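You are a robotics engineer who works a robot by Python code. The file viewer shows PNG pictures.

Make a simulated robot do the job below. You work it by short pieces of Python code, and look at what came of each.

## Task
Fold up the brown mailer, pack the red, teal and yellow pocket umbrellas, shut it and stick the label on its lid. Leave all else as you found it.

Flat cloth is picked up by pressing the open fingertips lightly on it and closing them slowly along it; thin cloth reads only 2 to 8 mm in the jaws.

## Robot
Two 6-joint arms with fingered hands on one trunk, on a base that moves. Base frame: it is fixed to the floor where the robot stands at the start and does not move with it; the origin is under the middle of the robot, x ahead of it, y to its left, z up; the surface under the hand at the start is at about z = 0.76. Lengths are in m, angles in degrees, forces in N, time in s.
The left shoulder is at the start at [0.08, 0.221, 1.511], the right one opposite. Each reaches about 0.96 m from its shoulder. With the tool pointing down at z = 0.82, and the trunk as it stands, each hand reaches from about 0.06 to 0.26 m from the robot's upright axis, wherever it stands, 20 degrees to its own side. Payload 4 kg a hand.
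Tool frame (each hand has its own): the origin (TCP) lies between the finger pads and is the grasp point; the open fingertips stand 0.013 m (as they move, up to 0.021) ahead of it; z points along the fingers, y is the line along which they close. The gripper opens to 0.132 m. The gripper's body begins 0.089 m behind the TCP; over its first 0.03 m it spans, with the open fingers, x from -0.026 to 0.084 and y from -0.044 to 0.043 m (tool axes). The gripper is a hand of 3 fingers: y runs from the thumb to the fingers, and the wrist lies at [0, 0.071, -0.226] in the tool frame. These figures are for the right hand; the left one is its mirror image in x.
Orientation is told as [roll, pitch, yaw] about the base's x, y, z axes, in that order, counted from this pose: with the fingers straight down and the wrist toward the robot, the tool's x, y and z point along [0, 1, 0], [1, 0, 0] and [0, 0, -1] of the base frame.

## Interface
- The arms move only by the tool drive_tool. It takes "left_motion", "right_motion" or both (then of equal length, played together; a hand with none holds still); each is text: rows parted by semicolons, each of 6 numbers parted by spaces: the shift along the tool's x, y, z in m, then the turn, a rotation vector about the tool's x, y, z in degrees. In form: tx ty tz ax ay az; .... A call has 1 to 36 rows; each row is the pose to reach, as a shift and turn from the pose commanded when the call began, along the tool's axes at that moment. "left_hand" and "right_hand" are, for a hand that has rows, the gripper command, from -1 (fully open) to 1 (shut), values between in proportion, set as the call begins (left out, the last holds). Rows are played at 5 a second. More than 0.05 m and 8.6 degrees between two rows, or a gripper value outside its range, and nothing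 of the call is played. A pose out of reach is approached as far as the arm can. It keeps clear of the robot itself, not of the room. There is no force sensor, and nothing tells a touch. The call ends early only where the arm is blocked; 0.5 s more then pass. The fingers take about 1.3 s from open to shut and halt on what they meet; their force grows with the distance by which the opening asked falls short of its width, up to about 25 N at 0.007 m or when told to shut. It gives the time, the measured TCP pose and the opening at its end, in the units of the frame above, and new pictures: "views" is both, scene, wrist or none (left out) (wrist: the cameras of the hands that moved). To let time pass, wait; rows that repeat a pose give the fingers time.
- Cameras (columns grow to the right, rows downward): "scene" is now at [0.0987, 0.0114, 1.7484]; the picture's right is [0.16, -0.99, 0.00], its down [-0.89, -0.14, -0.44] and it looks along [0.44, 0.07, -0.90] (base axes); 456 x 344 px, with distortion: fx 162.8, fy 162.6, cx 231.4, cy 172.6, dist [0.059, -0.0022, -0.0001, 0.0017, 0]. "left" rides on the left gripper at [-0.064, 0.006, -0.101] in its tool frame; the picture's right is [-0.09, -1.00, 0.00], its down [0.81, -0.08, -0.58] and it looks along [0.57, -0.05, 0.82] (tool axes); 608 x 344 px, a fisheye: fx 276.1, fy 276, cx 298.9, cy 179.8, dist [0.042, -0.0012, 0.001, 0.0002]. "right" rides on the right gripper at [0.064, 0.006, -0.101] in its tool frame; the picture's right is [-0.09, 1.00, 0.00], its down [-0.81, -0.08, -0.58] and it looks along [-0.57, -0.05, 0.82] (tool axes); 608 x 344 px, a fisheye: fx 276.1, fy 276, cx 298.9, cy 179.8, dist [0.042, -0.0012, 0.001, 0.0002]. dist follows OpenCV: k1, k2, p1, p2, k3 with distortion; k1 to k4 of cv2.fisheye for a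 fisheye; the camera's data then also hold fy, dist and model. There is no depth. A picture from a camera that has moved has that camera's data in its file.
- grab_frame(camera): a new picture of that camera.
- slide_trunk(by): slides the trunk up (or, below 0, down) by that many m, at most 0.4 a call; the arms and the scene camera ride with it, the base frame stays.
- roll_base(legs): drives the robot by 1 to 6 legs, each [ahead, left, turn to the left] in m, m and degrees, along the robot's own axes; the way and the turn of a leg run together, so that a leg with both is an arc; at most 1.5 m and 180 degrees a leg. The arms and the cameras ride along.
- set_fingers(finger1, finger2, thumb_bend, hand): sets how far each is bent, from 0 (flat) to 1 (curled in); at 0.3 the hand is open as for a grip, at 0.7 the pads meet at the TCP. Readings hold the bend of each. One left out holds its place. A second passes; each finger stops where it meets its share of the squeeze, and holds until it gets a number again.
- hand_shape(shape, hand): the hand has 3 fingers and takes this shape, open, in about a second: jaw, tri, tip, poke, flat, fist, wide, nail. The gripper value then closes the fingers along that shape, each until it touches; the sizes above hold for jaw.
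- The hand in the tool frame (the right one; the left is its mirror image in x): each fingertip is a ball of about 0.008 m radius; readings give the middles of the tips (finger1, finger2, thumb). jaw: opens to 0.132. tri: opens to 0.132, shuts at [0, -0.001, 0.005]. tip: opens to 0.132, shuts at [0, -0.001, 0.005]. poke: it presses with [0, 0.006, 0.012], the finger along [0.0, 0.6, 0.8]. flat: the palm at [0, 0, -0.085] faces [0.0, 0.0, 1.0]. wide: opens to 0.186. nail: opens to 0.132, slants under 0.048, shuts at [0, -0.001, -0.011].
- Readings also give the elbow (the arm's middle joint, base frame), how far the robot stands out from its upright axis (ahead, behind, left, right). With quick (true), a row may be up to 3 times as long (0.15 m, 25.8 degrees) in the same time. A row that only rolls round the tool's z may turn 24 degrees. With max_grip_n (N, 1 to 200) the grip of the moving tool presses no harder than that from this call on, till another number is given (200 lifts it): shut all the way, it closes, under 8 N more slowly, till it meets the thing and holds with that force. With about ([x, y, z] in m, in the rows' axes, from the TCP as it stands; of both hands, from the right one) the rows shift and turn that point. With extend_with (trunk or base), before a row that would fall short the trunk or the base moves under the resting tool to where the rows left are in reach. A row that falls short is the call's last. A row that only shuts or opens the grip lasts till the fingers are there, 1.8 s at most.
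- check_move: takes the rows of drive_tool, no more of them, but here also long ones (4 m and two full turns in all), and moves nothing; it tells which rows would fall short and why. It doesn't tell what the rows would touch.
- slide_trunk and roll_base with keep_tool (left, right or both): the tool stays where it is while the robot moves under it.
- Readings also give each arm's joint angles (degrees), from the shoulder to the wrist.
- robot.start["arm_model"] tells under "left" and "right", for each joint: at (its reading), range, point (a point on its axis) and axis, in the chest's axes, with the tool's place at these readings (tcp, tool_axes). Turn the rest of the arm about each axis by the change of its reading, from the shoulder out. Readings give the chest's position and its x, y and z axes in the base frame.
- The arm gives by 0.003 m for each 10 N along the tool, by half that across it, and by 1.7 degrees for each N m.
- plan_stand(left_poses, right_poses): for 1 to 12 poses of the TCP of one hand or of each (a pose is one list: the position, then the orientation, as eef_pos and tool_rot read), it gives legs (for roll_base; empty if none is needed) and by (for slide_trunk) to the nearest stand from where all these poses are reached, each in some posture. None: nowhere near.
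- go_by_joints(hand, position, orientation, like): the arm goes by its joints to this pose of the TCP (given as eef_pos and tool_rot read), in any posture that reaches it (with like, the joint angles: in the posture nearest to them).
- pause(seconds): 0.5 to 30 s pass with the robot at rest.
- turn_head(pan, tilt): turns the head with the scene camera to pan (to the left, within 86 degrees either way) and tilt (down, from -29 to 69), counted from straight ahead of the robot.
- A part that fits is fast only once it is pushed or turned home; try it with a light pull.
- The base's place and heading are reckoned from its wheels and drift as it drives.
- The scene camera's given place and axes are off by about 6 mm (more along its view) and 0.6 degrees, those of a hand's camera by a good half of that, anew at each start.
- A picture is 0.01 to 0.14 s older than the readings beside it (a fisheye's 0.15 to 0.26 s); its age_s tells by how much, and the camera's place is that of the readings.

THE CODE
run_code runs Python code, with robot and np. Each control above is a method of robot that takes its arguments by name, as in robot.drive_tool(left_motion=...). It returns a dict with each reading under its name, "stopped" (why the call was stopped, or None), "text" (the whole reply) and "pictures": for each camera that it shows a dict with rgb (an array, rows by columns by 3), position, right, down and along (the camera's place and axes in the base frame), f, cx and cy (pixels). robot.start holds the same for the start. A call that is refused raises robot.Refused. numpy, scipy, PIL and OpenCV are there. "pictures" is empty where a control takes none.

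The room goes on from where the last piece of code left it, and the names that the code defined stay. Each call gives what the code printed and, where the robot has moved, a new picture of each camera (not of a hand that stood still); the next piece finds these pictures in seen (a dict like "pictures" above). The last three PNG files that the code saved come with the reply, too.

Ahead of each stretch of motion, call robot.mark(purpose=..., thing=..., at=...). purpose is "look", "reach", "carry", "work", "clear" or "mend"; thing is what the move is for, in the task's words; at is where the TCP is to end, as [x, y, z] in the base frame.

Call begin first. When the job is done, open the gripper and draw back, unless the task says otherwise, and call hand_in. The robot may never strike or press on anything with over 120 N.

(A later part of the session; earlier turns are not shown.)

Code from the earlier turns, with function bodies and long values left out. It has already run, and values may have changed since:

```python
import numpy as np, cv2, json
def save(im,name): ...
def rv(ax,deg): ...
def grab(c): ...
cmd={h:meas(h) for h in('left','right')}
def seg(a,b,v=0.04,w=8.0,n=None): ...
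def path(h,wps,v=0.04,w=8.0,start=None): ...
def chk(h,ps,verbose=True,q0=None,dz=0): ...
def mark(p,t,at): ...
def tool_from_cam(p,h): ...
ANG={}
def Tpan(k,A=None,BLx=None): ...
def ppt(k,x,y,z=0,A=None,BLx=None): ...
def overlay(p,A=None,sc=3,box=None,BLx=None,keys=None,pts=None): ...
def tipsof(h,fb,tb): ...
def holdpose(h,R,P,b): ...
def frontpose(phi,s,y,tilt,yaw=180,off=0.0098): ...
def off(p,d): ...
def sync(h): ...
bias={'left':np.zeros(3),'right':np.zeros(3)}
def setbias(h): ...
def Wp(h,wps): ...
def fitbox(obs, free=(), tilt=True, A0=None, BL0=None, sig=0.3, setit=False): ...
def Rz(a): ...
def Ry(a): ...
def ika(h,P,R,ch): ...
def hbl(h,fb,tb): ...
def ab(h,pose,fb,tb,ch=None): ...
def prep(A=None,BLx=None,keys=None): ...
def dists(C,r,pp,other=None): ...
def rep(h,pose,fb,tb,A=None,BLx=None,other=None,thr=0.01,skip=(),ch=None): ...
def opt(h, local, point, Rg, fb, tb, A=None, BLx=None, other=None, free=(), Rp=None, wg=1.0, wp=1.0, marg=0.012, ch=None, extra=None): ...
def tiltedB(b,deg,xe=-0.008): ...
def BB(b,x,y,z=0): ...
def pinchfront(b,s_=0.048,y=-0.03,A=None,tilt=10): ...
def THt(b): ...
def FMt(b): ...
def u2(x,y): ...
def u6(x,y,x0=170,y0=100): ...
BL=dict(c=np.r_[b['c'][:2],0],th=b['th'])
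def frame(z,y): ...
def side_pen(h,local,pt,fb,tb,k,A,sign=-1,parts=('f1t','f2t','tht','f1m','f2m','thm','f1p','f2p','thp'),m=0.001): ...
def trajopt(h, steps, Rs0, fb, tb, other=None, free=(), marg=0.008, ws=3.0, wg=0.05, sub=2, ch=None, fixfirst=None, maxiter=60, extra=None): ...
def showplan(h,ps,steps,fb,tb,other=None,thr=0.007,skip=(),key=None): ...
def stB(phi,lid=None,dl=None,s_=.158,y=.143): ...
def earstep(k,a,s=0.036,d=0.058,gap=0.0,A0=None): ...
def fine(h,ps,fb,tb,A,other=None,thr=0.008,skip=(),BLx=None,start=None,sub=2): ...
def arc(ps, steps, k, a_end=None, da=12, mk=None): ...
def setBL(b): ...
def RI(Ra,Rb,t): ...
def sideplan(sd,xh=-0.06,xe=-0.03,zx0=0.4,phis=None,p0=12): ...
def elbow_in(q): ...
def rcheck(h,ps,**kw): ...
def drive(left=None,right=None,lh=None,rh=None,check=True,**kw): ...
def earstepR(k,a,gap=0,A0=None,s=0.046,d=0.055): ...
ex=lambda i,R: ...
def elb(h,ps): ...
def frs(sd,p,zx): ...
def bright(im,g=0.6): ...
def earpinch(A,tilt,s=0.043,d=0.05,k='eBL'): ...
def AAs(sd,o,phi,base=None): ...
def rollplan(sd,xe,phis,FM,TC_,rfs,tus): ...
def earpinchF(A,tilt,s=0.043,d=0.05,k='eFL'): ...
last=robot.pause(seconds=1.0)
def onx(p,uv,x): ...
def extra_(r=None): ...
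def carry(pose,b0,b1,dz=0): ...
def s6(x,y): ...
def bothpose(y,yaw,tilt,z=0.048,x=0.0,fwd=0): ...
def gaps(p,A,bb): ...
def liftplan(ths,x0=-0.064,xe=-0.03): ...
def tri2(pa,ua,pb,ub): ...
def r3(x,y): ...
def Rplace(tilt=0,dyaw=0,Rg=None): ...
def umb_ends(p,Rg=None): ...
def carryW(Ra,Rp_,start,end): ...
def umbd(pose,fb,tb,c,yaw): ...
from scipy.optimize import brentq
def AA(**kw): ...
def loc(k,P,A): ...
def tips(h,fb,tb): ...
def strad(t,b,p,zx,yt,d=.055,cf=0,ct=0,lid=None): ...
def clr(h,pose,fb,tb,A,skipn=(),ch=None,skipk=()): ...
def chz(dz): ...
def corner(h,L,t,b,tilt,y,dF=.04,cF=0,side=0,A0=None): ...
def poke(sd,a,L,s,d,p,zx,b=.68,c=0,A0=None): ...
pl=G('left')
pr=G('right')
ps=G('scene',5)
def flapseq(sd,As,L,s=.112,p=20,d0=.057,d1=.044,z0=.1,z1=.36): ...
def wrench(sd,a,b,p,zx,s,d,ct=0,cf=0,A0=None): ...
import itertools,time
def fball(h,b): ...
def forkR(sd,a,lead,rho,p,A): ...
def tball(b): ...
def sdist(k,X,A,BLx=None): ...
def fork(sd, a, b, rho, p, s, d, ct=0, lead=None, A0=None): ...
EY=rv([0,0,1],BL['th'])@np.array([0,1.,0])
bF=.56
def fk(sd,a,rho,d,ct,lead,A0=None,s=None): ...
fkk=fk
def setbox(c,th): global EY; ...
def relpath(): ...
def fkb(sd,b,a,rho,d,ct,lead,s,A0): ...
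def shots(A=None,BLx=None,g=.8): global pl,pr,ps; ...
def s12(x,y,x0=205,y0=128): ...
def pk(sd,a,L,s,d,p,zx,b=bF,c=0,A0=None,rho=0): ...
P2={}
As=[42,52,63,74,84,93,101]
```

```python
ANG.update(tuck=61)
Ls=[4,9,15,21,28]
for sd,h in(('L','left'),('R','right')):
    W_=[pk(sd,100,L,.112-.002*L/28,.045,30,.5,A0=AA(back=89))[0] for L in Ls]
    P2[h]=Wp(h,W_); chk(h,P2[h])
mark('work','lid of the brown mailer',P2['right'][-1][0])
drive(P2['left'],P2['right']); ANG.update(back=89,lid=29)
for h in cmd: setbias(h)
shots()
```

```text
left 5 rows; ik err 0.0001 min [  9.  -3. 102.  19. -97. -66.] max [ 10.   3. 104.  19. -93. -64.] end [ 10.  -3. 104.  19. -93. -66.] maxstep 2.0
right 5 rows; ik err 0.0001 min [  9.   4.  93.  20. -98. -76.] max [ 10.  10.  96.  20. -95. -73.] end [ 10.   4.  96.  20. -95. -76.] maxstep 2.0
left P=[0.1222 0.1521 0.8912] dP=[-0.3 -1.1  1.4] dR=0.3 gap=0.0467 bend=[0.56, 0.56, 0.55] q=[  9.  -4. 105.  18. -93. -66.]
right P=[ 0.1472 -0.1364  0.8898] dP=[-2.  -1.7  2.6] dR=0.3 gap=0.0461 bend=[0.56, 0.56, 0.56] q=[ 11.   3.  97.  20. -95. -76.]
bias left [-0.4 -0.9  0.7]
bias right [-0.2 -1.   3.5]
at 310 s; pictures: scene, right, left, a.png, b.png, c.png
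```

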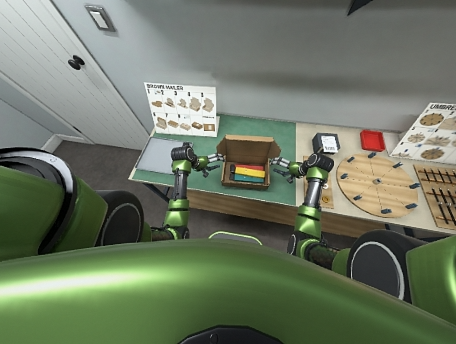

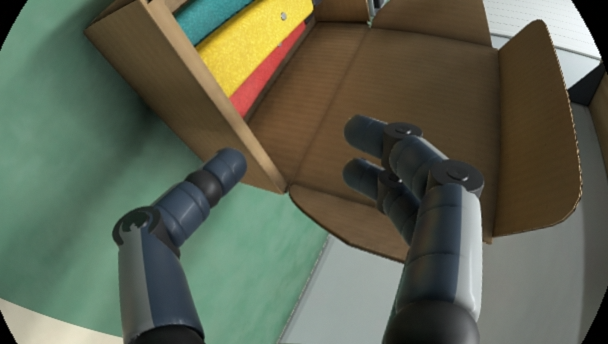

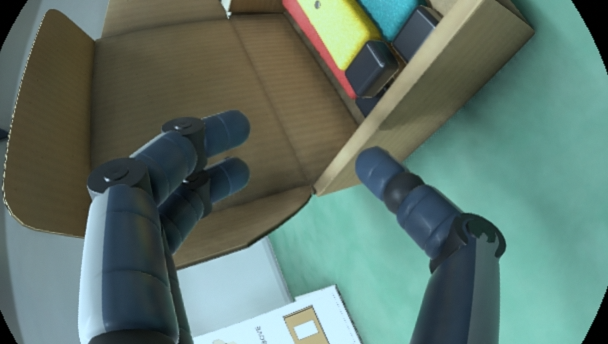

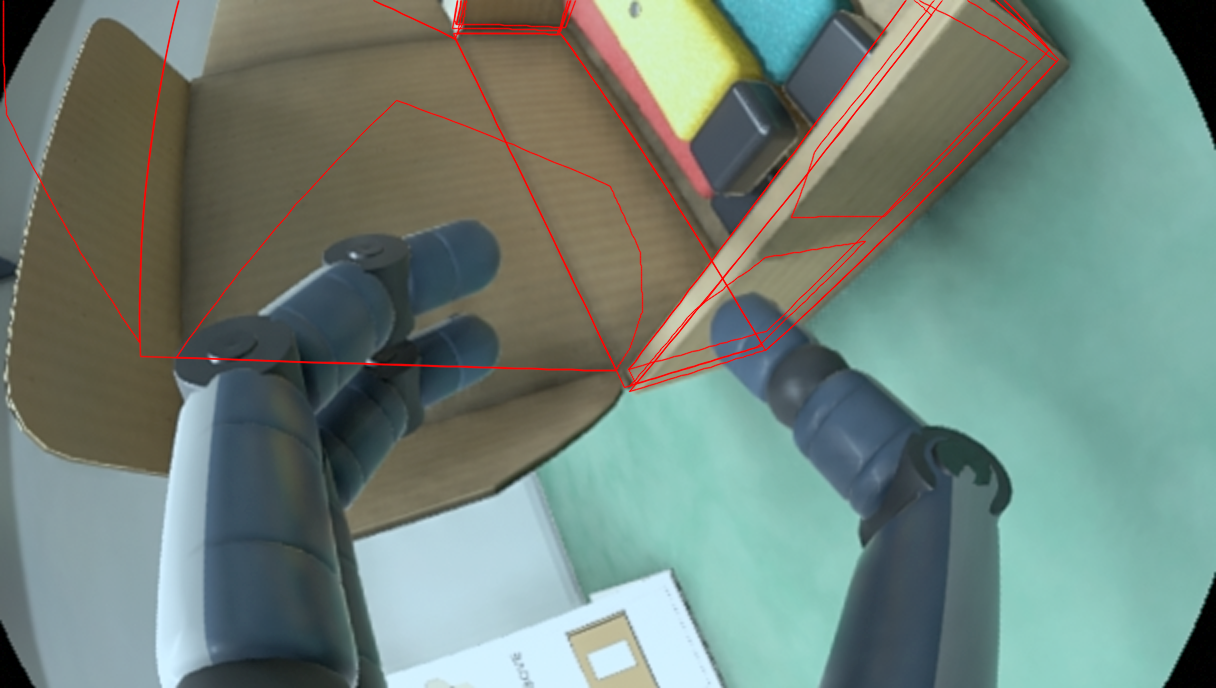

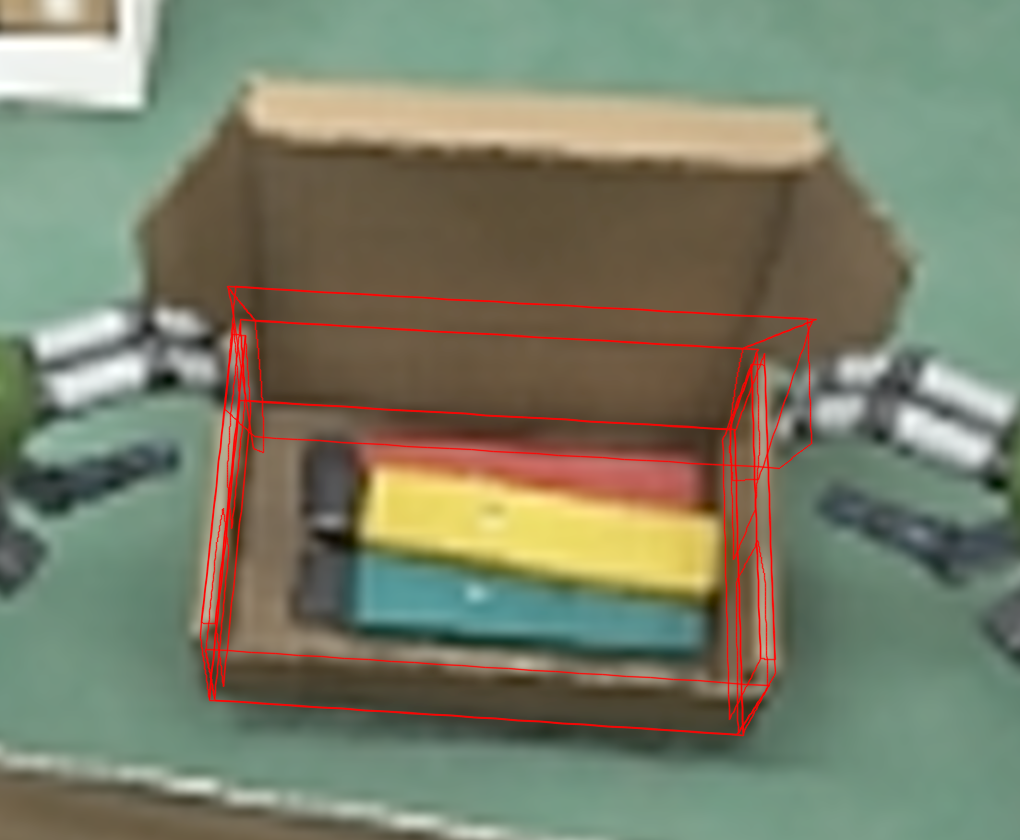

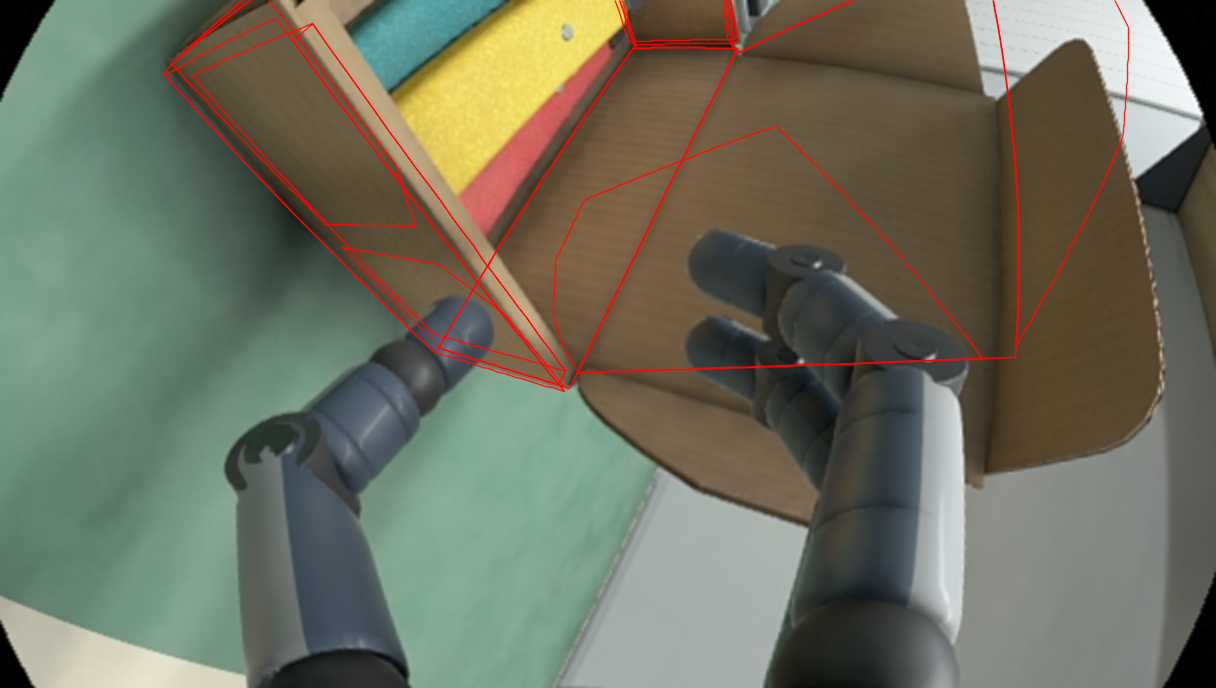

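```python
obs=[(pl,'dL',(.2355,.1885),u2(496,492)),(pl,'lid',(.3283,-.1205),u2(190,80)),(pl,'lid',(.164,-.1205),u2(457,38)),(pl,'lid',(.164,.1205),u2(620,378)),(pl,'base',(-.085,.132),u2(1068,63)),(pl,'tuck',(.398,-.108),u2(100,20)),(pl,'tuck',(.4,.103),u2(10,405)),
     (pr,'lid',(.3283,-.1205),u2(982,486)),(pr,'dR',(.2355,-.1885),u2(697,490)),(pr,'lid',(.3283,.1205),u2(997,100)),(pr,'lid',(.164,.1205),u2(740,55)),(pr,'lid',(.164,-.1205),u2(580,374)),(pr,'base',(-.085,-.132),u2(166,70)),(pr,'tuck',(.398,.108),u2(1083,42)),
     (ps,'lid',(.329,.118),s12(251,78)),(ps,'lid',(.329,-.118),s12(815,113)),(ps,'dL',(.2974,.1875),s12(136,232)),(ps,'dR',(.2974,-.1875),s12(914,267))]
b_,A_=fitbox(obs,free=('back','lid','dL','dR','tuck'),tilt=False,A0=AA(lid=0,dL=55,dR=55))
setbox(b_['c'],b_['th']); ANG.update({k:float(A_[k]) for k in('back','lid','dL','dR','tuck')})
def side(sd,a,L,b,p,yaw,s,d,rho=None,c=0,cl=0,A0=None,follow=1.):
    h='right' if sd=='R' else 'left'; sg=-1 if sd=='R' else 1; k='d'+sd
    A=dict(A0 or ANG); A[k]=a; A['lid']=L+90-A['back']; Pt=ppt(k,.163+s,sg*(.1205+d),-.0095-c,A); C,r=fball(h,b)
    def pose(ro):
        R=rv(EY,-L)@rv([0,0,1],sg*yaw)@rv(EY,ro)@frs(sd,p,0); return Pt-R@THt(b),R
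    def f(ro): P,R=pose(ro); return (sdist('lid',P+C@R.T,A)[0]-r).min()-.0015-cl
    if rho is None:
        g=np.arange(80,5,-3.); v=[f(x) for x in g]; i=[i for i in range(len(g)-1) if v[i]>0>=v[i+1]][0]; rho=brentq(f,g[i],g[i+1],xtol=.05)
    P,R=pose(rho); dd,Lc=sdist('lid',P+C@R.T,A); i=(dd-r).argmin()
    return (P,R),A,rho,Lc[i],f(rho)
out=[]
for b,p,yaw,s,d in itertools.product((.42,.47,.52),(12,20,28),(0,12,24),(.07,),(.038,)):
    try:
        po,A,rho,X,_=side('R',99,-2,b,p,yaw,s,d); tipf=loc('lid',po[0]+po[1]@tips('right',b,b)[0],A)
        n,C,r,q,ov=ab('right',po,b,b)
        po0=side('R',55,-2,b,p,yaw,s,d+.007,rho)[0]; c0_,q0=clr('right',po0,b,b,AA(dR=55),('tht',)); ov0=ab('right',po0,b,b)[4]
        po2,A2,_,_,_=side('R',97,40,b,p,yaw,s,d,rho); c2,q2=clr('right',po2,b,b,A2,skipk=('lid','dR','tuck'))
        print(b,p,yaw,'rho',round(rho),'X',X.round(3),'tip',tipf[:2].round(3),'J6',round(q0[4]),round(q[4]),'ov %.3f %.3f'%(ov0,ov),round(c0_[0]*1e3),c0_[1],round(c2[0]*1e3),c2[1])
    except Exception as e: print(b,p,yaw,'x')
```

```text
c [ 0.1363  0.0097 -0.0003] th 5.1 tilt [-0.1  0.1] {'back': 87.1, 'lid': -1.5, 'dL': 54.1, 'dR': 50.4, 'tuck': 62.0} res [2.3 2.5 1.4 2.4 1.7 1.5 2.5 2.8 2.4 2.1 2.1 1.3 2.2 4.  0.4 0.7 1.2 0.8]
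0.42 12 0 rho 34 X [ 0.328 -0.1   -0.01 ] tip [ 0.328 -0.1  ] J6 -107 -106 ov 0.043 0.030 6 lid:f1t 20 sR:tht
0.42 12 12 rho 31 X [ 0.33  -0.11  -0.009] tip [ 0.33 -0.11] J6 -110 -112 ov 0.002 0.000 12 dR:thm 19 oR:tht
0.42 12 24 rho 30 X [ 0.331 -0.121 -0.009] tip [ 0.331 -0.12 ] J6 -110 -109 ov 0.000 0.000 9 dR:thm 17 oR:thm
0.42 20 0 rho 35 X [ 0.323 -0.086 -0.01 ] tip [ 0.323 -0.086] J6 -109 -107 ov 0.045 0.033 2 lid:f1t 20 sR:tht
0.42 20 12 rho 31 X [ 0.327 -0.095 -0.01 ] tip [ 0.327 -0.095] J6 -112 -114 ov 0.001 0.000 3 lid:f1t 20 sR:tht
0.42 20 24 rho 28 X [ 0.332 -0.11  -0.009] tip [ 0.329 -0.104] J6 -112 -112 ov 0.000 0.000 9 lid:f1t 19 oR:tht
0.42 28 0 rho 37 X [ 0.316 -0.072 -0.01 ] tip [ 0.316 -0.072] J6 -111 -110 ov 0.053 0.042 3 lid:f1t 20 sR:tht
0.42 28 12 rho 31 X [ 0.321 -0.081 -0.01 ] tip [ 0.321 -0.081] J6 -114 -116 ov 0.003 0.000 3 lid:f1t 20 sR:tht
0.42 28 24 rho 26 X [ 0.33  -0.098 -0.009] tip [ 0.324 -0.089] J6 -115 -115 ov 0.000 0.000 3 lid:f1t 20 sR:tht
0.47 12 0 rho 40 X [ 0.31  -0.104 -0.01 ] tip [ 0.31  -0.104] J6 -112 -110 ov 0.060 0.047 9 lid:f1t 19 oR:tht
0.47 12 12 rho 38 X [ 0.312 -0.114 -0.01 ] tip [ 0.312 -0.114] J6 -106 -111 ov 0.020 0.007 10 dR:thm 16 oR:thm
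0.47 12 24 rho 36 X [ 0.313 -0.123 -0.009] tip [ 0.313 -0.123] J6 -111 -111 ov 0.000 0.000 7 dR:thm 14 oR:thm
0.47 20 0 rho 42 X [ 0.305 -0.091 -0.01 ] tip [ 0.305 -0.091] J6 -114 -112 ov 0.066 0.054 3 lid:f1t 20 sR:tht
0.47 20 12 rho 37 X [ 0.309 -0.101 -0.01 ] tip [ 0.309 -0.101] J6 -105 -113 ov 0.022 0.009 7 lid:f1t 19 oR:tht
0.47 20 24 rho 34 X [ 0.311 -0.11  -0.01 ] tip [ 0.311 -0.11 ] J6 -113 -114 ov 0.000 0.000 8 dR:thm 16 oR:thm
0.47 28 0 rho 45 X [ 0.299 -0.08  -0.01 ] tip [ 0.299 -0.08 ] J6 -117 -116 ov 0.078 0.067 3 lid:f1t 20 sR:tht
0.47 28 12 rho 38 X [ 0.304 -0.089 -0.01 ] tip [ 0.304 -0.089] J6 -107 -112 ov 0.028 0.016 3 lid:f1t 20 sR:tht
0.47 28 24 rho 33 X [ 0.325 -0.122 -0.011] tip [ 0.307 -0.097] J6 -115 -116 ov 0.000 0.000 5 lid:f1t 19 oR:thm
0.52 12 0 rho 50 X [ 0.29  -0.107 -0.01 ] tip [ 0.29  -0.107] J6 -118 -117 ov 0.084 0.071 11 dR:thm 16 oR:thm
0.52 12 12 rho 47 X [ 0.292 -0.117 -0.01 ] tip [ 0.292 -0.117] J6 -111 -109 ov 0.045 0.032 8 dR:thm 13 oR:thm
0.52 12 24 rho 45 X [ 0.294 -0.126 -0.007] tip [ 0.294 -0.126] J6 -112 -113 ov 0.003 0.000 4 dR:thm 10 oR:thm
0.52 20 0 rho 52 X [ 0.286 -0.097 -0.009] tip [ 0.286 -0.097] J6 -121 -120 ov 0.095 0.083 6 lid:f1t 19 oR:tht
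0.52 20 12 rho 47 X [ 0.29  -0.107 -0.01 ] tip [ 0.29  -0.107] J6 -113 -111 ov 0.052 0.039 9 dR:thm 16 oR:thm
0.52 20 24 rho 45 X [ 0.292 -0.116 -0.01 ] tip [ 0.292 -0.116] J6 -113 -115 ov 0.010 0.000 6 dR:thm 13 oR:thm
0.52 28 0 rho 56 X [ 0.28  -0.088 -0.01 ] tip [ 0.28  -0.088] J6 -126 -125 ov 0.113 0.102 4 lid:f1t 20 sR:tht
0.52 28 12 rho 49 X [ 0.286 -0.097 -0.009] tip [ 0.286 -0.097] J6 -115 -114 ov 0.063 0.051 6 lid:f1t 19 oR:thm
0.52 28 24 rho 43 X [ 0.289 -0.106 -0.01 ] tip [ 0.289 -0.106] J6 -113 -116 ov 0.015 0.002 8 dR:thm 16 oR:thm
at 310 s; pictures: none, as the robot has not moved
```

```python
out=[]
for b,p,yaw,s,d in itertools.product((.40,.43,.46),(9,13,17),(4,9,14),(.055,.065),(.036,)):
    try:
        po,A,rho,X,_=side('R',99,-2,b,p,yaw,s,d); tipf=loc('lid',po[0]+po[1]@tips('right',b,b)[0],A)
        po0=side('R',54,-4,b,p,yaw,s,d+.007,rho,c=.004)[0]
        if tipf[1]<-.108 or tipf[0]>.324: continue
        r_=[ab('right',x,b,b) for x in(po0,po)]
        j6=min(x[3][4] for x in r_); ov=max(x[4] for x in r_)
        out.append((round(min((115+j6)/3,(.016-ov)/.005),2),b,p,yaw,s,round(rho),tipf[:2].round(3).tolist(),round(j6),round(ov,3)))
    except Exception as e: pass
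out.sort(reverse=True)
for o in out[:12]: print(o)
print(last['stands out'],last['trunk travel left (down, up)'])
```

```text
(np.float64(1.56), 0.4, 17, 14, 0.055, 28, [0.32, -0.101], -110, np.float64(0.006))
(np.float64(1.02), 0.43, 17, 14, 0.065, 31, [0.321, -0.103], -112, np.float64(0.009))
(np.float64(0.56), 0.43, 17, 14, 0.055, 31, [0.311, -0.103], -110, np.float64(0.013))
(np.float64(-0.57), 0.46, 17, 14, 0.065, 34, [0.31, -0.106], -112, np.float64(0.019))
(np.float64(-1.07), 0.4, 17, 9, 0.055, 29, [0.32, -0.097], -110, np.float64(0.021))
(np.float64(-1.18), 0.4, 13, 9, 0.055, 29, [0.322, -0.104], -109, np.float64(0.022))
(np.float64(-1.47), 0.46, 17, 14, 0.055, 34, [0.3, -0.106], -110, np.float64(0.023))
(np.float64(-1.87), 0.43, 17, 9, 0.065, 31, [0.32, -0.099], -111, np.float64(0.025))
(np.float64(-1.91), 0.43, 13, 9, 0.065, 31, [0.322, -0.107], -110, np.float64(0.026))
(np.float64(-2.75), 0.43, 17, 9, 0.055, 31, [0.31, -0.099], -109, np.float64(0.03))
(np.float64(-2.82), 0.43, 13, 9, 0.055, 31, [0.312, -0.107], -108, np.float64(0.03))
(np.float64(-4.13), 0.46, 17, 9, 0.065, 35, [0.309, -0.102], -110, np.float64(0.037))
[0.565, 0.29, 0.332, 0.351] [-0.669, 0.171]
at 310 s; pictures: none, as the robot has not moved
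```

```python
bB,pB,yB,sB=.41,18,17,.058
Lnow=ANG['back']+ANG['lid']-90
AB=AA(back=88.5)
rhoB=side('R',99,-3,bB,pB,yB,sB,.036,A0=AB)[2]; print(rhoB,Lnow)
Q1={};Q2={}
for sd,h,sg in(('L','left',1),('R','right',-1)):
    k='d'+sd; a0=ANG[k]
    st=side(sd,a0,Lnow,bB,pB,yB,sB,.044,rhoB,c=.004)[0]
    c0=cmd[h]; c0=(c0[0]+bias[h],c0[1]); ex=rv([0,0,1],BL['th'])@np.array([1.,0,0])
    w1=(c0[0]+sg*EY*.05+np.array([0,0,.012])+ex*.004,RI(c0[1],st[1],.3))
    w2=(st[0]+sg*EY*.04-ex*.03,RI(c0[1],st[1],.75))
    w3=(st[0]+sg*EY*.016-ex*.001,st[1])
    Q1[h]=path(h,Wp(h,[w1,w2,w3,st]),v=.03,w=8.3); print(h,len(Q1[h])); chk(h,Q1[h])
    for i,p in enumerate(Q1[h]): bb=max(bB,.56-.06*(i+1)); print('  ',i,rep(h,(p[0]+bias[h],p[1]),bb,bb,ANG,thr=.007))
    W_=[]
    for a,L,d in((64,Lnow,.043),(77,Lnow,.040),(89,-4,.038),(99,-3,.036),(99,2,.036),(99,10,.036),(99,18,.036),(98,26,.036),(98,33,.036),(97,40,.036)):
        po,A,_,X,c=side(sd,a,L,bB,pB,yB,sB,d,rhoB,A0=AB); W_.append(po); print('  ',a,round(L),round(c*1e3,1),rep(h,po,bB,bB,A,thr=.012))
    Q2[h]=W_
for h in cmd: rcheck(h,Q1[h]+Wp(h,Q2[h]))
```

```text
28.752153192380003 -4.3877600947665485
left 8
left 8 rows; ik err 0.0000 min [  15.   -0.   60.   22. -115.  -73.] max [ 19.  29. 101.  38. -99. -66.] end [  15.   29.   61.   38. -113.  -66.] maxstep 9.0
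   0  q=[15, 0, 101, 22, -99, -70]
   1  q=[19, 3, 97, 25, -105, -73]
   2 dL:f1t=2 q=[19, 9, 91, 27, -109, -71]
   3  q=[19, 15, 84, 30, -112, -69]
   4  q=[19, 21, 77, 33, -115, -68]
   5  q=[18, 25, 69, 35, -115, -67]
   6  q=[16, 29, 60, 37, -114, -67]
   7 dL:tht=5 q=[15, 29, 61, 38, -113, -66]
   64 -4 6.1 dL:f1t=8 dL:tht=1 lid:f1t=8 tuck:f1t=11 q=[14, 27, 64, 38, -114, -64]
   77 -4 2.5 dL:f1m=11 dL:f1t=4 dL:tht=1 lid:f1m=9 lid:f1t=4 tuck:f1t=7 q=[13, 26, 65, 39, -114, -63]
   89 -4 1.1 dL:f1m=5 dL:f1t=3 dL:tht=1 lid:f1m=3 lid:f1t=3 tuck:f1m=5 tuck:f1t=4 q=[12, 25, 67, 39, -113, -62]
   99 -3 -0.0 dL:f1m=4 dL:f1t=5 dL:tht=1 lid:f1m=2 lid:f1t=3 tuck:f1m=2 tuck:f1t=4 q=[12, 24, 68, 39, -112, -62]
   99 2 -0.0 dL:f1m=4 dL:f1t=5 dL:tht=1 lid:f1m=2 lid:f1t=3 tuck:f1m=2 tuck:f1t=4 q=[12, 21, 73, 39, -110, -64]
   99 10 -0.0 dL:f1m=4 dL:f1t=5 dL:tht=1 lid:f1m=2 lid:f1t=3 tuck:f1m=2 tuck:f1t=4 q=[12, 16, 80, 39, -105, -69]
   99 18 -0.0 dL:f1m=4 dL:f1t=5 dL:tht=1 lid:f1m=2 lid:f1t=3 tuck:f1m=2 tuck:f1t=4 q=[13, 11, 85, 39, -100, -74]
   98 26 0.2 dL:f1m=4 dL:f1t=5 dL:tht=1 lid:f1m=2 lid:f1t=3 tuck:f1m=3 tuck:f1t=4 q=[14, 6, 89, 40, -93, -80]
   98 33 0.2 dL:f1m=4 dL:f1t=5 dL:tht=1 lid:f1m=2 lid:f1t=3 tuck:f1m=3 tuck:f1t=4 q=[14, 3, 91, 41, -87, -86]
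   97 40 0.3 dL:f1m=4 dL:f1t=5 dL:tht=1 lid:f1m=2 lid:f1t=3 tuck:f1m=3 tuck:f1t=4 q=[15, 0, 92, 43, -81, -92]
right 8
right 8 rows; ik err 0.0001 min [  12.    8.   36.   22. -112.  -81.] max [  18.   43.   91.   33. -100.  -77.] end [  12.   41.   38.   33. -108.  -77.] maxstep 14.0
   0  q=[14, 8, 92, 22, -101, -78]
   1  q=[18, 12, 86, 24, -106, -81]
   2 dR:f1t=3 q=[17, 18, 79, 26, -109, -79]
   3  q=[17, 24, 71, 28, -112, -78]
   4  q=[16, 31, 60, 30, -113, -77]
   5  q=[15, 36, 51, 31, -112, -77]
   6  q=[14, 42, 37, 32, -109, -78] OVER 0.004
   7 dR:tht=5 q=[12, 41, 39, 33, -109, -77] OVER 0.001
   64 -4 6.1 dR:f1t=8 dR:tht=1 lid:f1t=8 tuck:f1t=11 q=[11, 37, 47, 34, -112, -74]
   77 -4 2.5 dR:f1m=11 dR:f1t=4 dR:tht=1 lid:f1m=9 lid:f1t=4 tuck:f1t=7 q=[11, 36, 49, 35, -112, -73]
   89 -4 1.1 dR:f1m=5 dR:f1t=3 dR:tht=1 lid:f1m=3 lid:f1t=3 tuck:f1m=5 tuck:f1t=4 q=[10, 35, 51, 35, -112, -72]
   99 -3 -0.0 dR:f1m=4 dR:f1t=5 dR:tht=1 lid:f1m=2 lid:f1t=3 tuck:f1m=2 tuck:f1t=4 q=[9, 34, 53, 36, -111, -71]
   99 2 -0.0 dR:f1m=4 dR:f1t=5 dR:tht=1 lid:f1m=2 lid:f1t=3 tuck:f1m=2 tuck:f1t=4 q=[10, 30, 60, 36, -110, -73]
   99 10 -0.0 dR:f1m=4 dR:f1t=5 dR:tht=1 lid:f1m=2 lid:f1t=3 tuck:f1m=2 tuck:f1t=4 q=[11, 24, 68, 37, -107, -77]
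   99 18 -0.0 dR:f1m=4 dR:f1t=5 dR:tht=1 lid:f1m=2 lid:f1t=3 tuck:f1m=2 tuck:f1t=4 q=[11, 19, 75, 38, -102, -82]
   98 26 0.2 dR:f1m=4 dR:f1t=5 dR:tht=1 lid:f1m=2 lid:f1t=3 tuck:f1m=3 tuck:f1t=4 q=[13, 14, 79, 40, -96, -87]
   98 33 0.2 dR:f1m=4 dR:f1t=5 dR:tht=1 lid:f1m=2 lid:f1t=3 tuck:f1m=3 tuck:f1t=4 q=[13, 11, 82, 41, -91, -93]
   97 40 0.3 dR:f1m=4 dR:f1t=5 dR:tht=1 lid:f1m=2 lid:f1t=3 tuck:f1m=3 tuck:f1t=4 q=[14, 7, 83, 44, -85, -99]
check: ['every row is in reach', 'left fingertips at the last pose, as now bent (base frame): [[0.71, 0.155, 0.944], [0.734, 0.153, 0.948], [0.734, 0.161, 0.885]]']
check: ['every row is in reach', 'right fingertips at the last pose, as now bent (base frame): [[0.628, -0.044, 0.942], [0.647, -0.058, 0.945], [0.641, -0.064, 0.882]]']
at 310 s; pictures: scene
```

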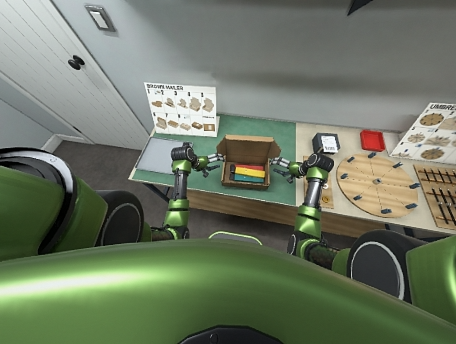

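```python
PB={'L':(.425,14,10,.058),'R':(.42,18,16,.057)}; RHO={}
for sd,h,sg in(('L','left',1),('R','right',-1)):
    b,p,y,s=PB[sd]; k='d'+sd; a0=ANG[k]
    _,_,rho,X,_=side(sd,99,-3,b,p,y,s,.036,A0=AB); RHO[sd]=rho; print(sd,round(rho,1),X.round(3))
    st=side(sd,a0,Lnow,b,p,y,s,.043,rho,c=.003)[0]
    c0=cmd[h]; c0=(c0[0]+bias[h],c0[1])
    w1=(c0[0]+sg*EY*.056+np.array([0,0,.008])+ex*.004,RI(c0[1],st[1],.35))
    w2=(st[0]+sg*EY*.046-ex*.03-np.array([0,0,.004]),RI(c0[1],st[1],.8))
    w3=(st[0]+sg*EY*.018-ex*.004,st[1])
    Q1[h]=seg(cmd[h],Wp(h,[w1])[0],n=2); Q1[h]+=path(h,Wp(h,[w2,w3,st]),v=.03,w=8.3,start=Q1[h][-1]); print(h,len(Q1[h])); chk(h,Q1[h])
    for i,q_ in enumerate(Q1[h]): bb=max(b,.56-.06*(i+1)); print('  ',i,rep(h,(q_[0]+bias[h],q_[1]),bb,bb,ANG,thr=.007))
    W_=[]
    for a,L,d in((64,Lnow,.042),(77,Lnow,.040),(89,-4,.038),(99,-3,.036),(99,2,.036),(99,10,.036),(99,18,.036),(98,26,.036),(98,33,.036),(97,40,.036)):
        po,A,_,X,c=side(sd,a,L,b,p,y,s,d,rho,A0=AB); W_.append(po)
        if a<100 and L<0 or L>35: print('  ',a,round(L),round(c*1e3,1),rep(h,po,b,b,A,thr=.012,skip=('tuck',k)))
    Q2[h]=W_
for h in cmd: rcheck(h,Q1[h]+Wp(h,Q2[h]))
```

```text
L 30.7 [ 0.316  0.105 -0.01 ]
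left 8
left 8 rows; ik err 0.0041 min [  15.    1.   49.   23. -115.  -76.] max [  21.   34.   99.   38. -100.  -71.] end [  15.   34.   49.   38. -113.  -73.] maxstep 10.0
   0  q=[16, 1, 99, 23, -100, -71]
   1  q=[21, 5, 93, 26, -106, -75]
   2  q=[20, 12, 86, 29, -110, -75]
   3  q=[20, 18, 77, 32, -114, -74]
   4  q=[20, 25, 67, 34, -116, -74]
   5  q=[18, 29, 59, 36, -115, -74]
   6  q=[17, 33, 50, 38, -114, -75]
   7 dL:tht=4 q=[15, 33, 50, 38, -113, -73]
   64 -4 5.7 lid:f1t=7 q=[14, 31, 54, 39, -114, -71]
   77 -4 0.2 lid:f1m=12 lid:f1t=2 q=[14, 30, 55, 40, -114, -70]
   89 -4 -0.8 lid:f1m=5 lid:f1t=1 q=[13, 29, 57, 40, -113, -69]
   99 -3 0.0 lid:f1m=2 lid:f1t=2 q=[12, 29, 58, 40, -113, -69]
   97 40 0.2 lid:f1m=3 lid:f1t=2 q=[15, 4, 87, 43, -86, -97]
R 29.5 [ 0.325 -0.123 -0.011]
right 8
right 8 rows; ik err 0.0001 min [  12.    8.   33.   22. -112.  -82.] max [  19.   44.   90.   33. -101.  -78.] end [  12.   43.   34.   33. -108.  -78.] maxstep 12.0
   0  q=[15, 8, 90, 22, -101, -79]
   1  q=[19, 13, 83, 24, -107, -82]
   2 dR:f1t=7 q=[18, 20, 75, 26, -110, -80]
   3  q=[17, 26, 66, 28, -112, -79]
   4  q=[17, 33, 55, 29, -113, -79]
   5  q=[15, 38, 46, 31, -111, -79]
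   6  q=[14, 44, 34, 32, -109, -80] OVER 0.008
   7 dR:tht=4 q=[12, 43, 35, 33, -108, -78] OVER 0.006
   64 -4 6.0 lid:f1t=7 q=[11, 39, 43, 34, -111, -75]
   77 -4 1.9 lid:f1m=9 lid:f1t=3 q=[10, 37, 46, 34, -112, -74]
   89 -4 0.8 lid:f1m=3 lid:f1t=2 q=[10, 36, 48, 35, -112, -73]
   99 -3 -0.0 lid:f1m=2 lid:f1t=3 q=[9, 35, 50, 35, -111, -73]
   97 40 0.3 iR:tht=12 lid:f1m=2 lid:f1t=3 oR:tht=12 sR:tht=11 q=[14, 8, 82, 43, -86, -100]
check: ['left hand would fall short: row 5 (row 5: joint 5 at its end (1 is at the shoulder); short by 0.007 m and 2.0 degrees; another posture of the arm reaches the last pose; with extend_with the robot looks for a place from which the rows are in reach)', 'left fingertips at the last pose, as now bent (base frame): [[0.711, 0.158, 0.942], [0.734, 0.152, 0.946], [0.734, 0.162, 0.882]]']
check: ['every row is in reach', 'right fingertips at the last pose, as now bent (base frame): [[0.63, -0.044, 0.94], [0.649, -0.058, 0.943], [0.642, -0.065, 0.879]]']
at 310 s; pictures: scene
```

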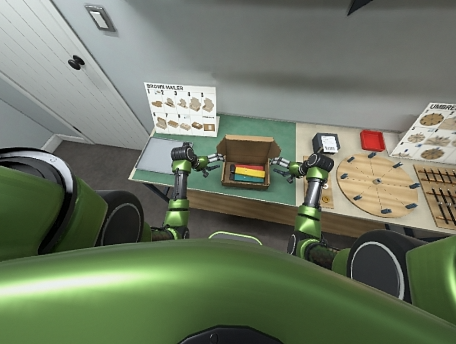

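```python
out=[]
for b,p,yaw,s in itertools.product((.36,.39,.42),(10,14,18,22),(0,6,12,18,24,30),(.048,.056)):
    try:
        po,A,rho,X,_=side('L',99,-3,b,p,yaw,s,.036,A0=AB); tipf=loc('lid',po[0]+po[1]@tips('left',b,b)[0],A)
        if tipf[1]>.109 or tipf[0]>.325: continue
        po0=side('L',54,-4,b,p,yaw,s,.043,rho,c=.004)[0]; po1=off(po0,EY*.035-ex*.02)
        r_=[ab('left',x,b,b) for x in(po0,po,po1)]
        j6=[round(x[3][4],1) for x in r_]; ov=max(x[4] for x in r_)
        if ov<.01: out.append((min(j6),b,p,yaw,s,round(rho),tipf[:2].round(3).tolist(),X[:2].round(3).tolist(),[float(j) for j in j6],round(ov,3)))
    except Exception as e: pass
out.sort(reverse=True)
for o in out[:14]: print(o)
```

```text
(np.float64(-112.2), 0.36, 22, 30, 0.048, 24, [0.324, 0.1], [0.333, 0.124], [-108.9, -107.3, -112.2], 0)
(np.float64(-112.6), 0.39, 22, 30, 0.048, 26, [0.315, 0.103], [0.324, 0.124], [-109.3, -107.8, -112.6], 0)
(np.float64(-112.9), 0.39, 18, 24, 0.048, 27, [0.317, 0.106], [0.324, 0.125], [-109.4, -108.1, -112.9], 0)
(np.float64(-113.0), 0.42, 22, 30, 0.048, 28, [0.305, 0.106], [0.315, 0.124], [-109.7, -108.2, -113.0], 0)
(np.float64(-113.1), 0.39, 14, 18, 0.048, 27, [0.319, 0.109], [0.323, 0.122], [-109.5, -108.4, -113.1], 0)
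(np.float64(-113.3), 0.42, 18, 24, 0.048, 28, [0.307, 0.108], [0.316, 0.127], [-109.8, -108.5, -113.3], 0)
(np.float64(-113.5), 0.39, 22, 30, 0.056, 25, [0.323, 0.103], [0.332, 0.124], [-110.2, -108.7, -113.5], 0)
(np.float64(-113.8), 0.39, 18, 24, 0.056, 26, [0.325, 0.106], [0.332, 0.125], [-110.4, -109.0, -113.8], 0)
(np.float64(-114.1), 0.42, 22, 30, 0.056, 28, [0.313, 0.106], [0.323, 0.124], [-110.7, -109.2, -114.1], 0)
(np.float64(-114.1), 0.39, 10, 6, 0.048, 28, [0.319, 0.107], [0.319, 0.107], [-110.1, -110.3, -114.1], 0)
(np.float64(-114.2), 0.36, 22, 24, 0.048, 25, [0.324, 0.095], [0.332, 0.122], [-110.9, -109.7, -114.2], 0)
(np.float64(-114.3), 0.42, 18, 24, 0.056, 28, [0.315, 0.108], [0.324, 0.127], [-110.8, -109.5, -114.3], 0)
(np.float64(-114.6), 0.39, 22, 24, 0.048, 27, [0.314, 0.098], [0.325, 0.125], [-111.2, -110.2, -114.6], 0)
(np.float64(-114.6), 0.39, 14, 12, 0.048, 28, [0.318, 0.104], [0.324, 0.124], [-110.9, -110.4, -114.6], 0)
at 310 s; pictures: none, as the robot has not moved
```

```python
PB={'L':(.41,19,23,.052),'R':(.42,19,18,.054)}
for sd,h,sg in(('L','left',1),('R','right',-1)):
    b,p,y,s=PB[sd]; k='d'+sd; a0=ANG[k]
    _,_,rho,X,_=side(sd,99,-3,b,p,y,s,.036,A0=AB); RHO[sd]=rho; print(sd,round(rho,1),X.round(3))
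    st=side(sd,a0,Lnow,b,p,y,s,.042,rho,c=.003)[0]
    c0=cmd[h]; c0=(c0[0]+bias[h],c0[1])
    w1=(c0[0]+sg*EY*.056+np.array([0,0,.006])+ex*.004,RI(c0[1],st[1],.3))
    w2=(st[0]+sg*EY*.042-ex*.028-np.array([0,0,.006]),RI(c0[1],st[1],.7))
    w3=(st[0]+sg*EY*.016-ex*.002,RI(c0[1],st[1],.95))
    Q1[h]=seg(cmd[h],Wp(h,[w1])[0],n=2); Q1[h]+=path(h,Wp(h,[w2,w3,st]),v=.03,w=8.3,start=Q1[h][-1]); print(h,len(Q1[h])); chk(h,Q1[h])
    for i,q_ in enumerate(Q1[h]): bb=max(b,.56-.06*(i+1)); print('  ',i,rep(h,(q_[0]+bias[h],q_[1]),bb,bb,ANG,thr=.007))
    W_=[]
    for a,L,d in((64,Lnow,.041),(77,Lnow,.039),(89,-4,.037),(99,-3,.036),(99,2,.036),(99,10,.036),(99,18,.036),(98,25,.036),(98,32,.036),(97,38,.036)):
        po,A,_,X,c=side(sd,a,L,b,p,y,s,d,rho,A0=AB); W_.append(po)
        if a<100 and L<0 or L>35: print('  ',a,round(L),round(c*1e3,1),rep(h,po,b,b,A,thr=.012,skip=('tuck',k)))
    Q2[h]=W_
for h in cmd: rcheck(h,Q1[h]+Wp(h,Q2[h]))
```

```text
L 28.1 [ 0.322  0.124 -0.011]
left 8
left 8 rows; ik err 0.0000 min [  15.   -1.   66.   22. -111.  -72.] max [ 20.  25. 101.  38. -98. -60.] end [  15.   25.   66.   38. -111.  -60.] maxstep 7.0
   0  q=[15, -1, 101, 22, -98, -69]
   1  q=[20, 3, 97, 25, -103, -72]
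   2 dL:f1t=5 q=[20, 8, 92, 27, -106, -70]
   3  q=[19, 13, 86, 29, -109, -68]
   4  q=[19, 18, 79, 32, -111, -66]
   5  q=[18, 21, 74, 34, -112, -64]
   6  q=[16, 24, 68, 37, -112, -62]
   7 dL:tht=4 q=[15, 25, 67, 38, -111, -60]
   64 -4 9.8 lid:f1t=11 q=[14, 23, 69, 39, -111, -59]
   77 -4 4.8 lid:f1m=12 lid:f1t=6 q=[13, 22, 71, 39, -111, -58]
   89 -4 2.6 lid:f1m=5 lid:f1t=4 q=[13, 22, 72, 39, -111, -57]
   99 -3 0.0 lid:f1m=2 lid:f1t=3 q=[12, 21, 73, 40, -110, -57]
   97 38 0.6 iL:tht=10 lid:f1m=2 lid:f1t=3 oL:thm=12 oL:tht=10 sL:thm=12 sL:tht=10 q=[15, -2, 92, 44, -78, -88]
R 29.3 [ 0.322 -0.123 -0.011]
right 8
right 8 rows; ik err 0.0000 min [  12.    8.   37.   22. -110.  -82.] max [  18.   42.   90.   33. -100.  -76.] end [  12.   42.   37.   33. -108.  -76.] maxstep 11.0
   0  q=[15, 8, 91, 22, -101, -79]
   1  q=[19, 12, 85, 23, -105, -82]
   2 dR:f1t=4 q=[18, 18, 78, 25, -108, -80]
   3  q=[17, 24, 70, 27, -110, -78]
   4  q=[16, 30, 60, 29, -111, -77]
   5  q=[14, 35, 52, 30, -110, -77]
   6  q=[13, 40, 41, 32, -109, -77]
   7 dR:tht=4 q=[12, 41, 38, 33, -109, -76] OVER 0.002
   64 -4 7.3 lid:f1t=9 q=[11, 38, 45, 34, -111, -73]
   77 -4 3.4 lid:f1m=9 lid:f1t=5 q=[10, 36, 48, 34, -111, -72]
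   89 -4 2.1 lid:f1m=4 lid:f1t=4 q=[10, 35, 50, 35, -111, -71]
   99 -3 0.0 lid:f1m=2 lid:f1t=3 q=[9, 34, 52, 35, -111, -71]
   97 38 0.4 iR:tht=12 lid:f1m=2 lid:f1t=4 oR:tht=11 sR:tht=11 q=[14, 9, 82, 42, -86, -97]
check: ['every row is in reach', 'left fingertips at the last pose, as now bent (base frame): [[0.719, 0.154, 0.943], [0.743, 0.154, 0.946], [0.739, 0.16, 0.882]]']
check: ['every row is in reach', 'right fingertips at the last pose, as now bent (base frame): [[0.636, -0.046, 0.941], [0.655, -0.061, 0.943], [0.645, -0.066, 0.879]]']
at 310 s; pictures: scene
```

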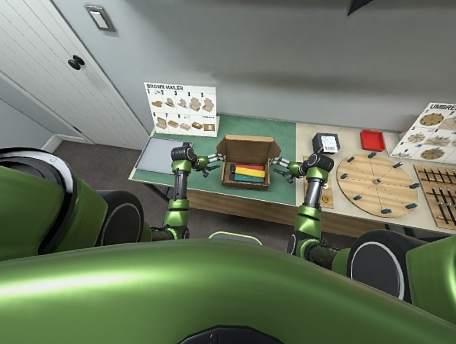

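```python
mark('mend','dust flaps and lid of the brown mailer (new grip)',Q1['right'][-1][0])
drive(Q1['left'],Q1['right'],lh=-.45,rh=-.4)
for h in cmd: setbias(h)
shots()
```

```text
left P=[0.2232 0.1701 0.9403] dP=[ 0.5 -0.8  2.3] dR=0.3 gap=0.0955 bend=[0.41, 0.41, 0.42] q=[  15.   24.   68.   38. -112.  -60.]
right P=[ 0.2485 -0.1313  0.9359] dP=[-3.  -0.1  0.8] dR=0.3 gap=0.0934 bend=[0.42, 0.42, 0.42] q=[  12.   39.   42.   33. -110.  -75.]
bias left [ 0.5 -1.8  1.7]
bias right [-2.1  2.   4.1]
at 313 s; pictures: scene, right, left, a.png, b.png, c.png
```

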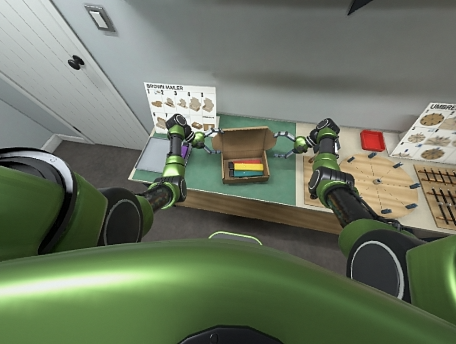

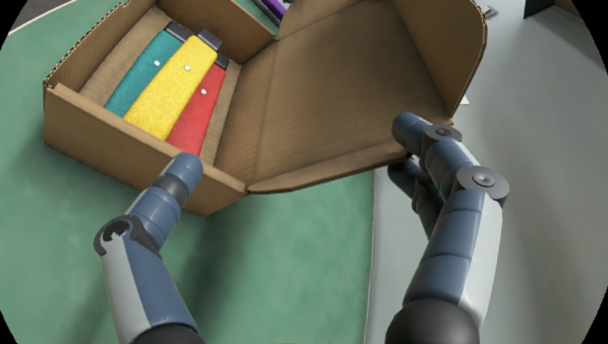

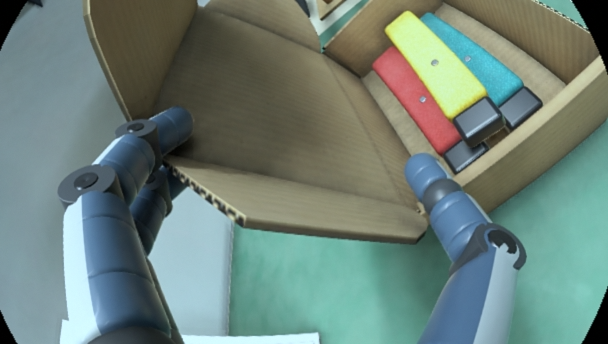

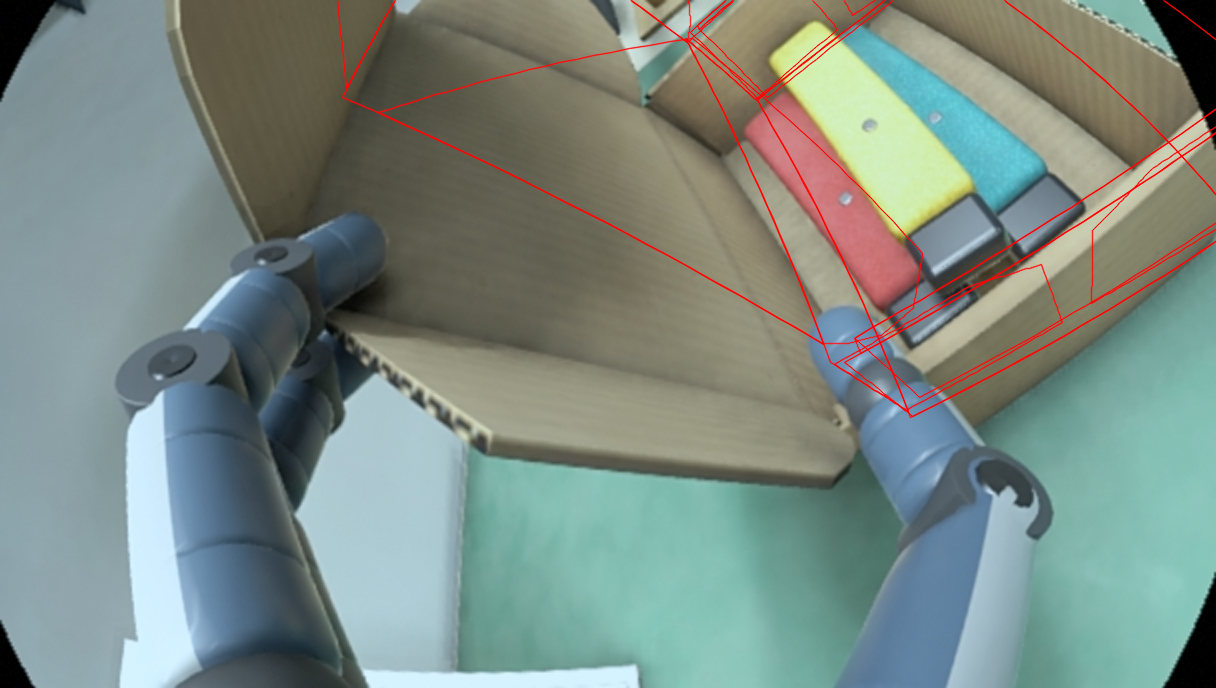

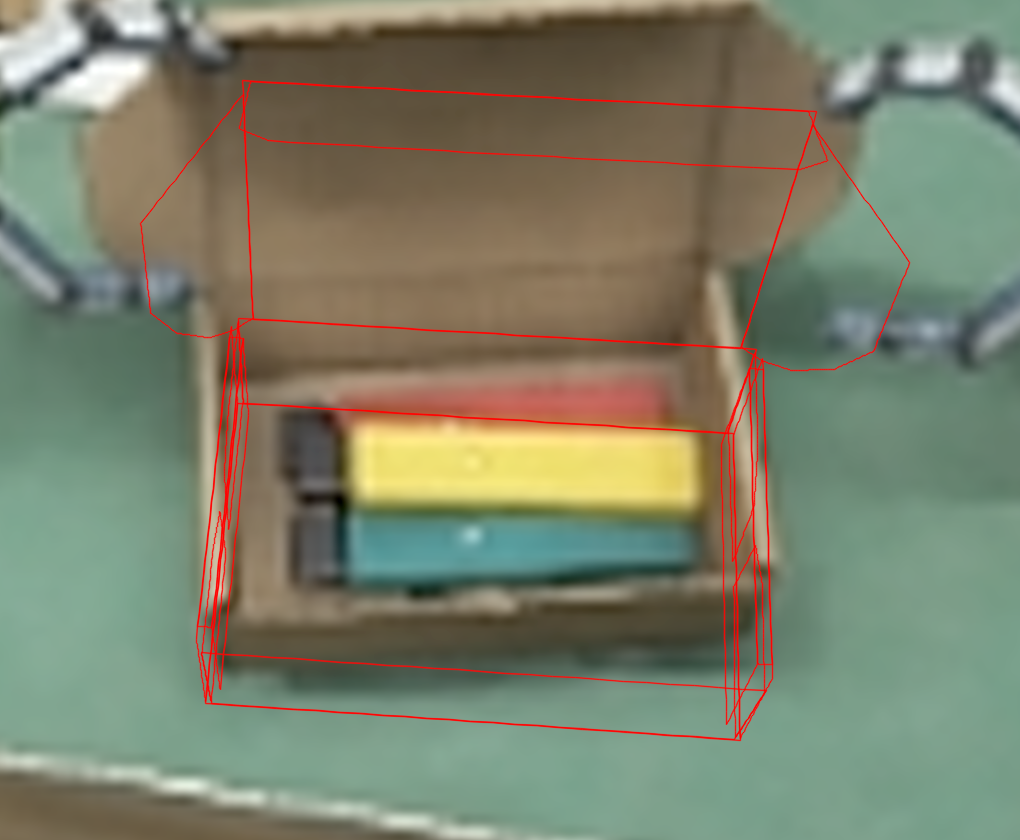

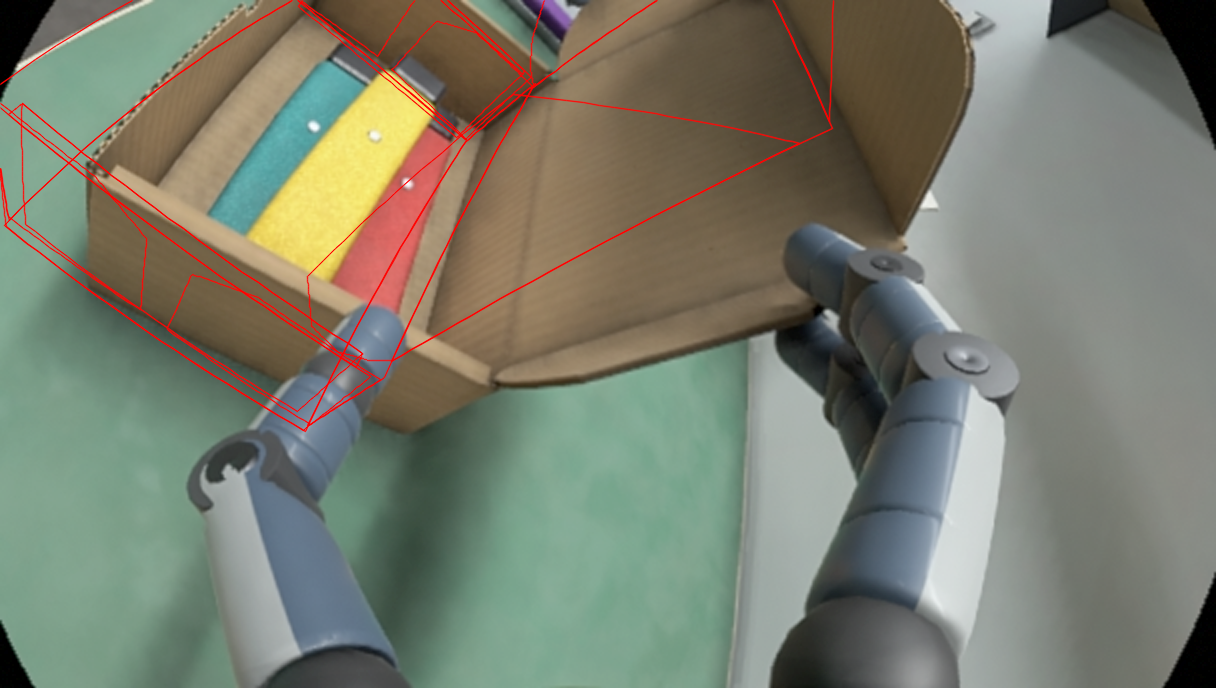

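```python
obs=[(pl,'dL',(.2974,.1875),u2(490,443)),(pl,'dL',(.2355,.1885),u2(835,482)),(pl,'lid',(.164,-.1205),u2(645,103)),(pl,'base',(.0835,-.122),u2(723,155)),(pl,'lid',(.164,.1205),u2(838,418)),(pl,'lid',(.3283,-.1205),u2(395,13)),(pl,'base',(-.0835,-.122),u2(895,8)),
     (pr,'lid',(.3283,-.1205),u2(904,246)),(pr,'lid',(.164,.1205),u2(553,76)),(pr,'lid',(.164,-.1205),u2(499,374)),(pr,'base',(.085,-.132),u2(407,432)),(pr,'base',(-.085,-.132),u2(89,288)),(pr,'front',(-.163,-.128),u2(89,170)),(pr,'tuck',(.4,-.103),u2(968,35)),
     (ps,'dL',(.2974,.1875),s12(80,135)),(ps,'dR',(.2974,-.1875),s12(863,125)),(ps,'front',(-.163,-.128),s12(780,582)),(ps,'front',(-.163,.128),s12(205,622))]
b_,A_=fitbox(obs,free=('back','lid','dL','dR','tuck'),tilt=True,BL0=dict(c=np.array([.17,.02,0]),th=13),A0=AA(lid=0,dL=45,dR=45))
save(overlay(pl,A_,sc=2,BLx=b_),'a.png'); save(overlay(ps,A_,sc=10,box=(200,118,295,198),BLx=b_),'b.png'); save(overlay(pr,A_,sc=2,BLx=b_),'c.png')
for h,bb in(('right',.42),('left',.41)):
  Pc,Rc_=tool_from_cam(grab(h),h)
  for nm,x in zip(('f1','f2','th'),tips(h,bb,bb)):
    X=Pc+Rc_@x
    print(h,nm,[(k,((X-Tpan(k,A_,b_)[:3,3])@Tpan(k,A_,b_)[:3,:3]).round(4)) for k in('lid','d'+h[0].upper())])
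```

```text
c [ 0.1664  0.0242 -0.0007] th 13.3 tilt [-0.1 -0.2] {'back': 89.6, 'lid': -13.5, 'dL': 37.8, 'dR': 48.5, 'tuck': 59.0} res [2.5 6.4 0.5 3.6 9.8 1.4 1.3 4.2 3.9 2.8 2.3 1.1 0.8 0.7 1.4 1.9 2.2 0.5]
right f1 [('lid', array([ 0.3025, -0.156 ,  0.049 ])), ('dR', array([ 0.3025, -0.1807,  0.0059]))]
right f2 [('lid', array([ 0.2937, -0.165 ,  0.0286])), ('dR', array([ 0.2937, -0.1714, -0.0144]))]
right th [('lid', array([ 0.2001, -0.1693,  0.0847])), ('dR', array([ 0.2001, -0.2163,  0.0196]))]
left f1 [('lid', array([0.3148, 0.1077, 0.0116])), ('dL', array([0.3148, 0.1175, 0.017 ]))]
left f2 [('lid', array([ 0.3072,  0.1133, -0.0105])), ('dL', array([ 0.3072,  0.1084, -0.0039]))]
left th [('lid', array([0.21  , 0.1356, 0.0415])), ('dL', array([0.21  , 0.1579, 0.0236]))]
at 313 s; pictures: a.png, b.png, c.png
```

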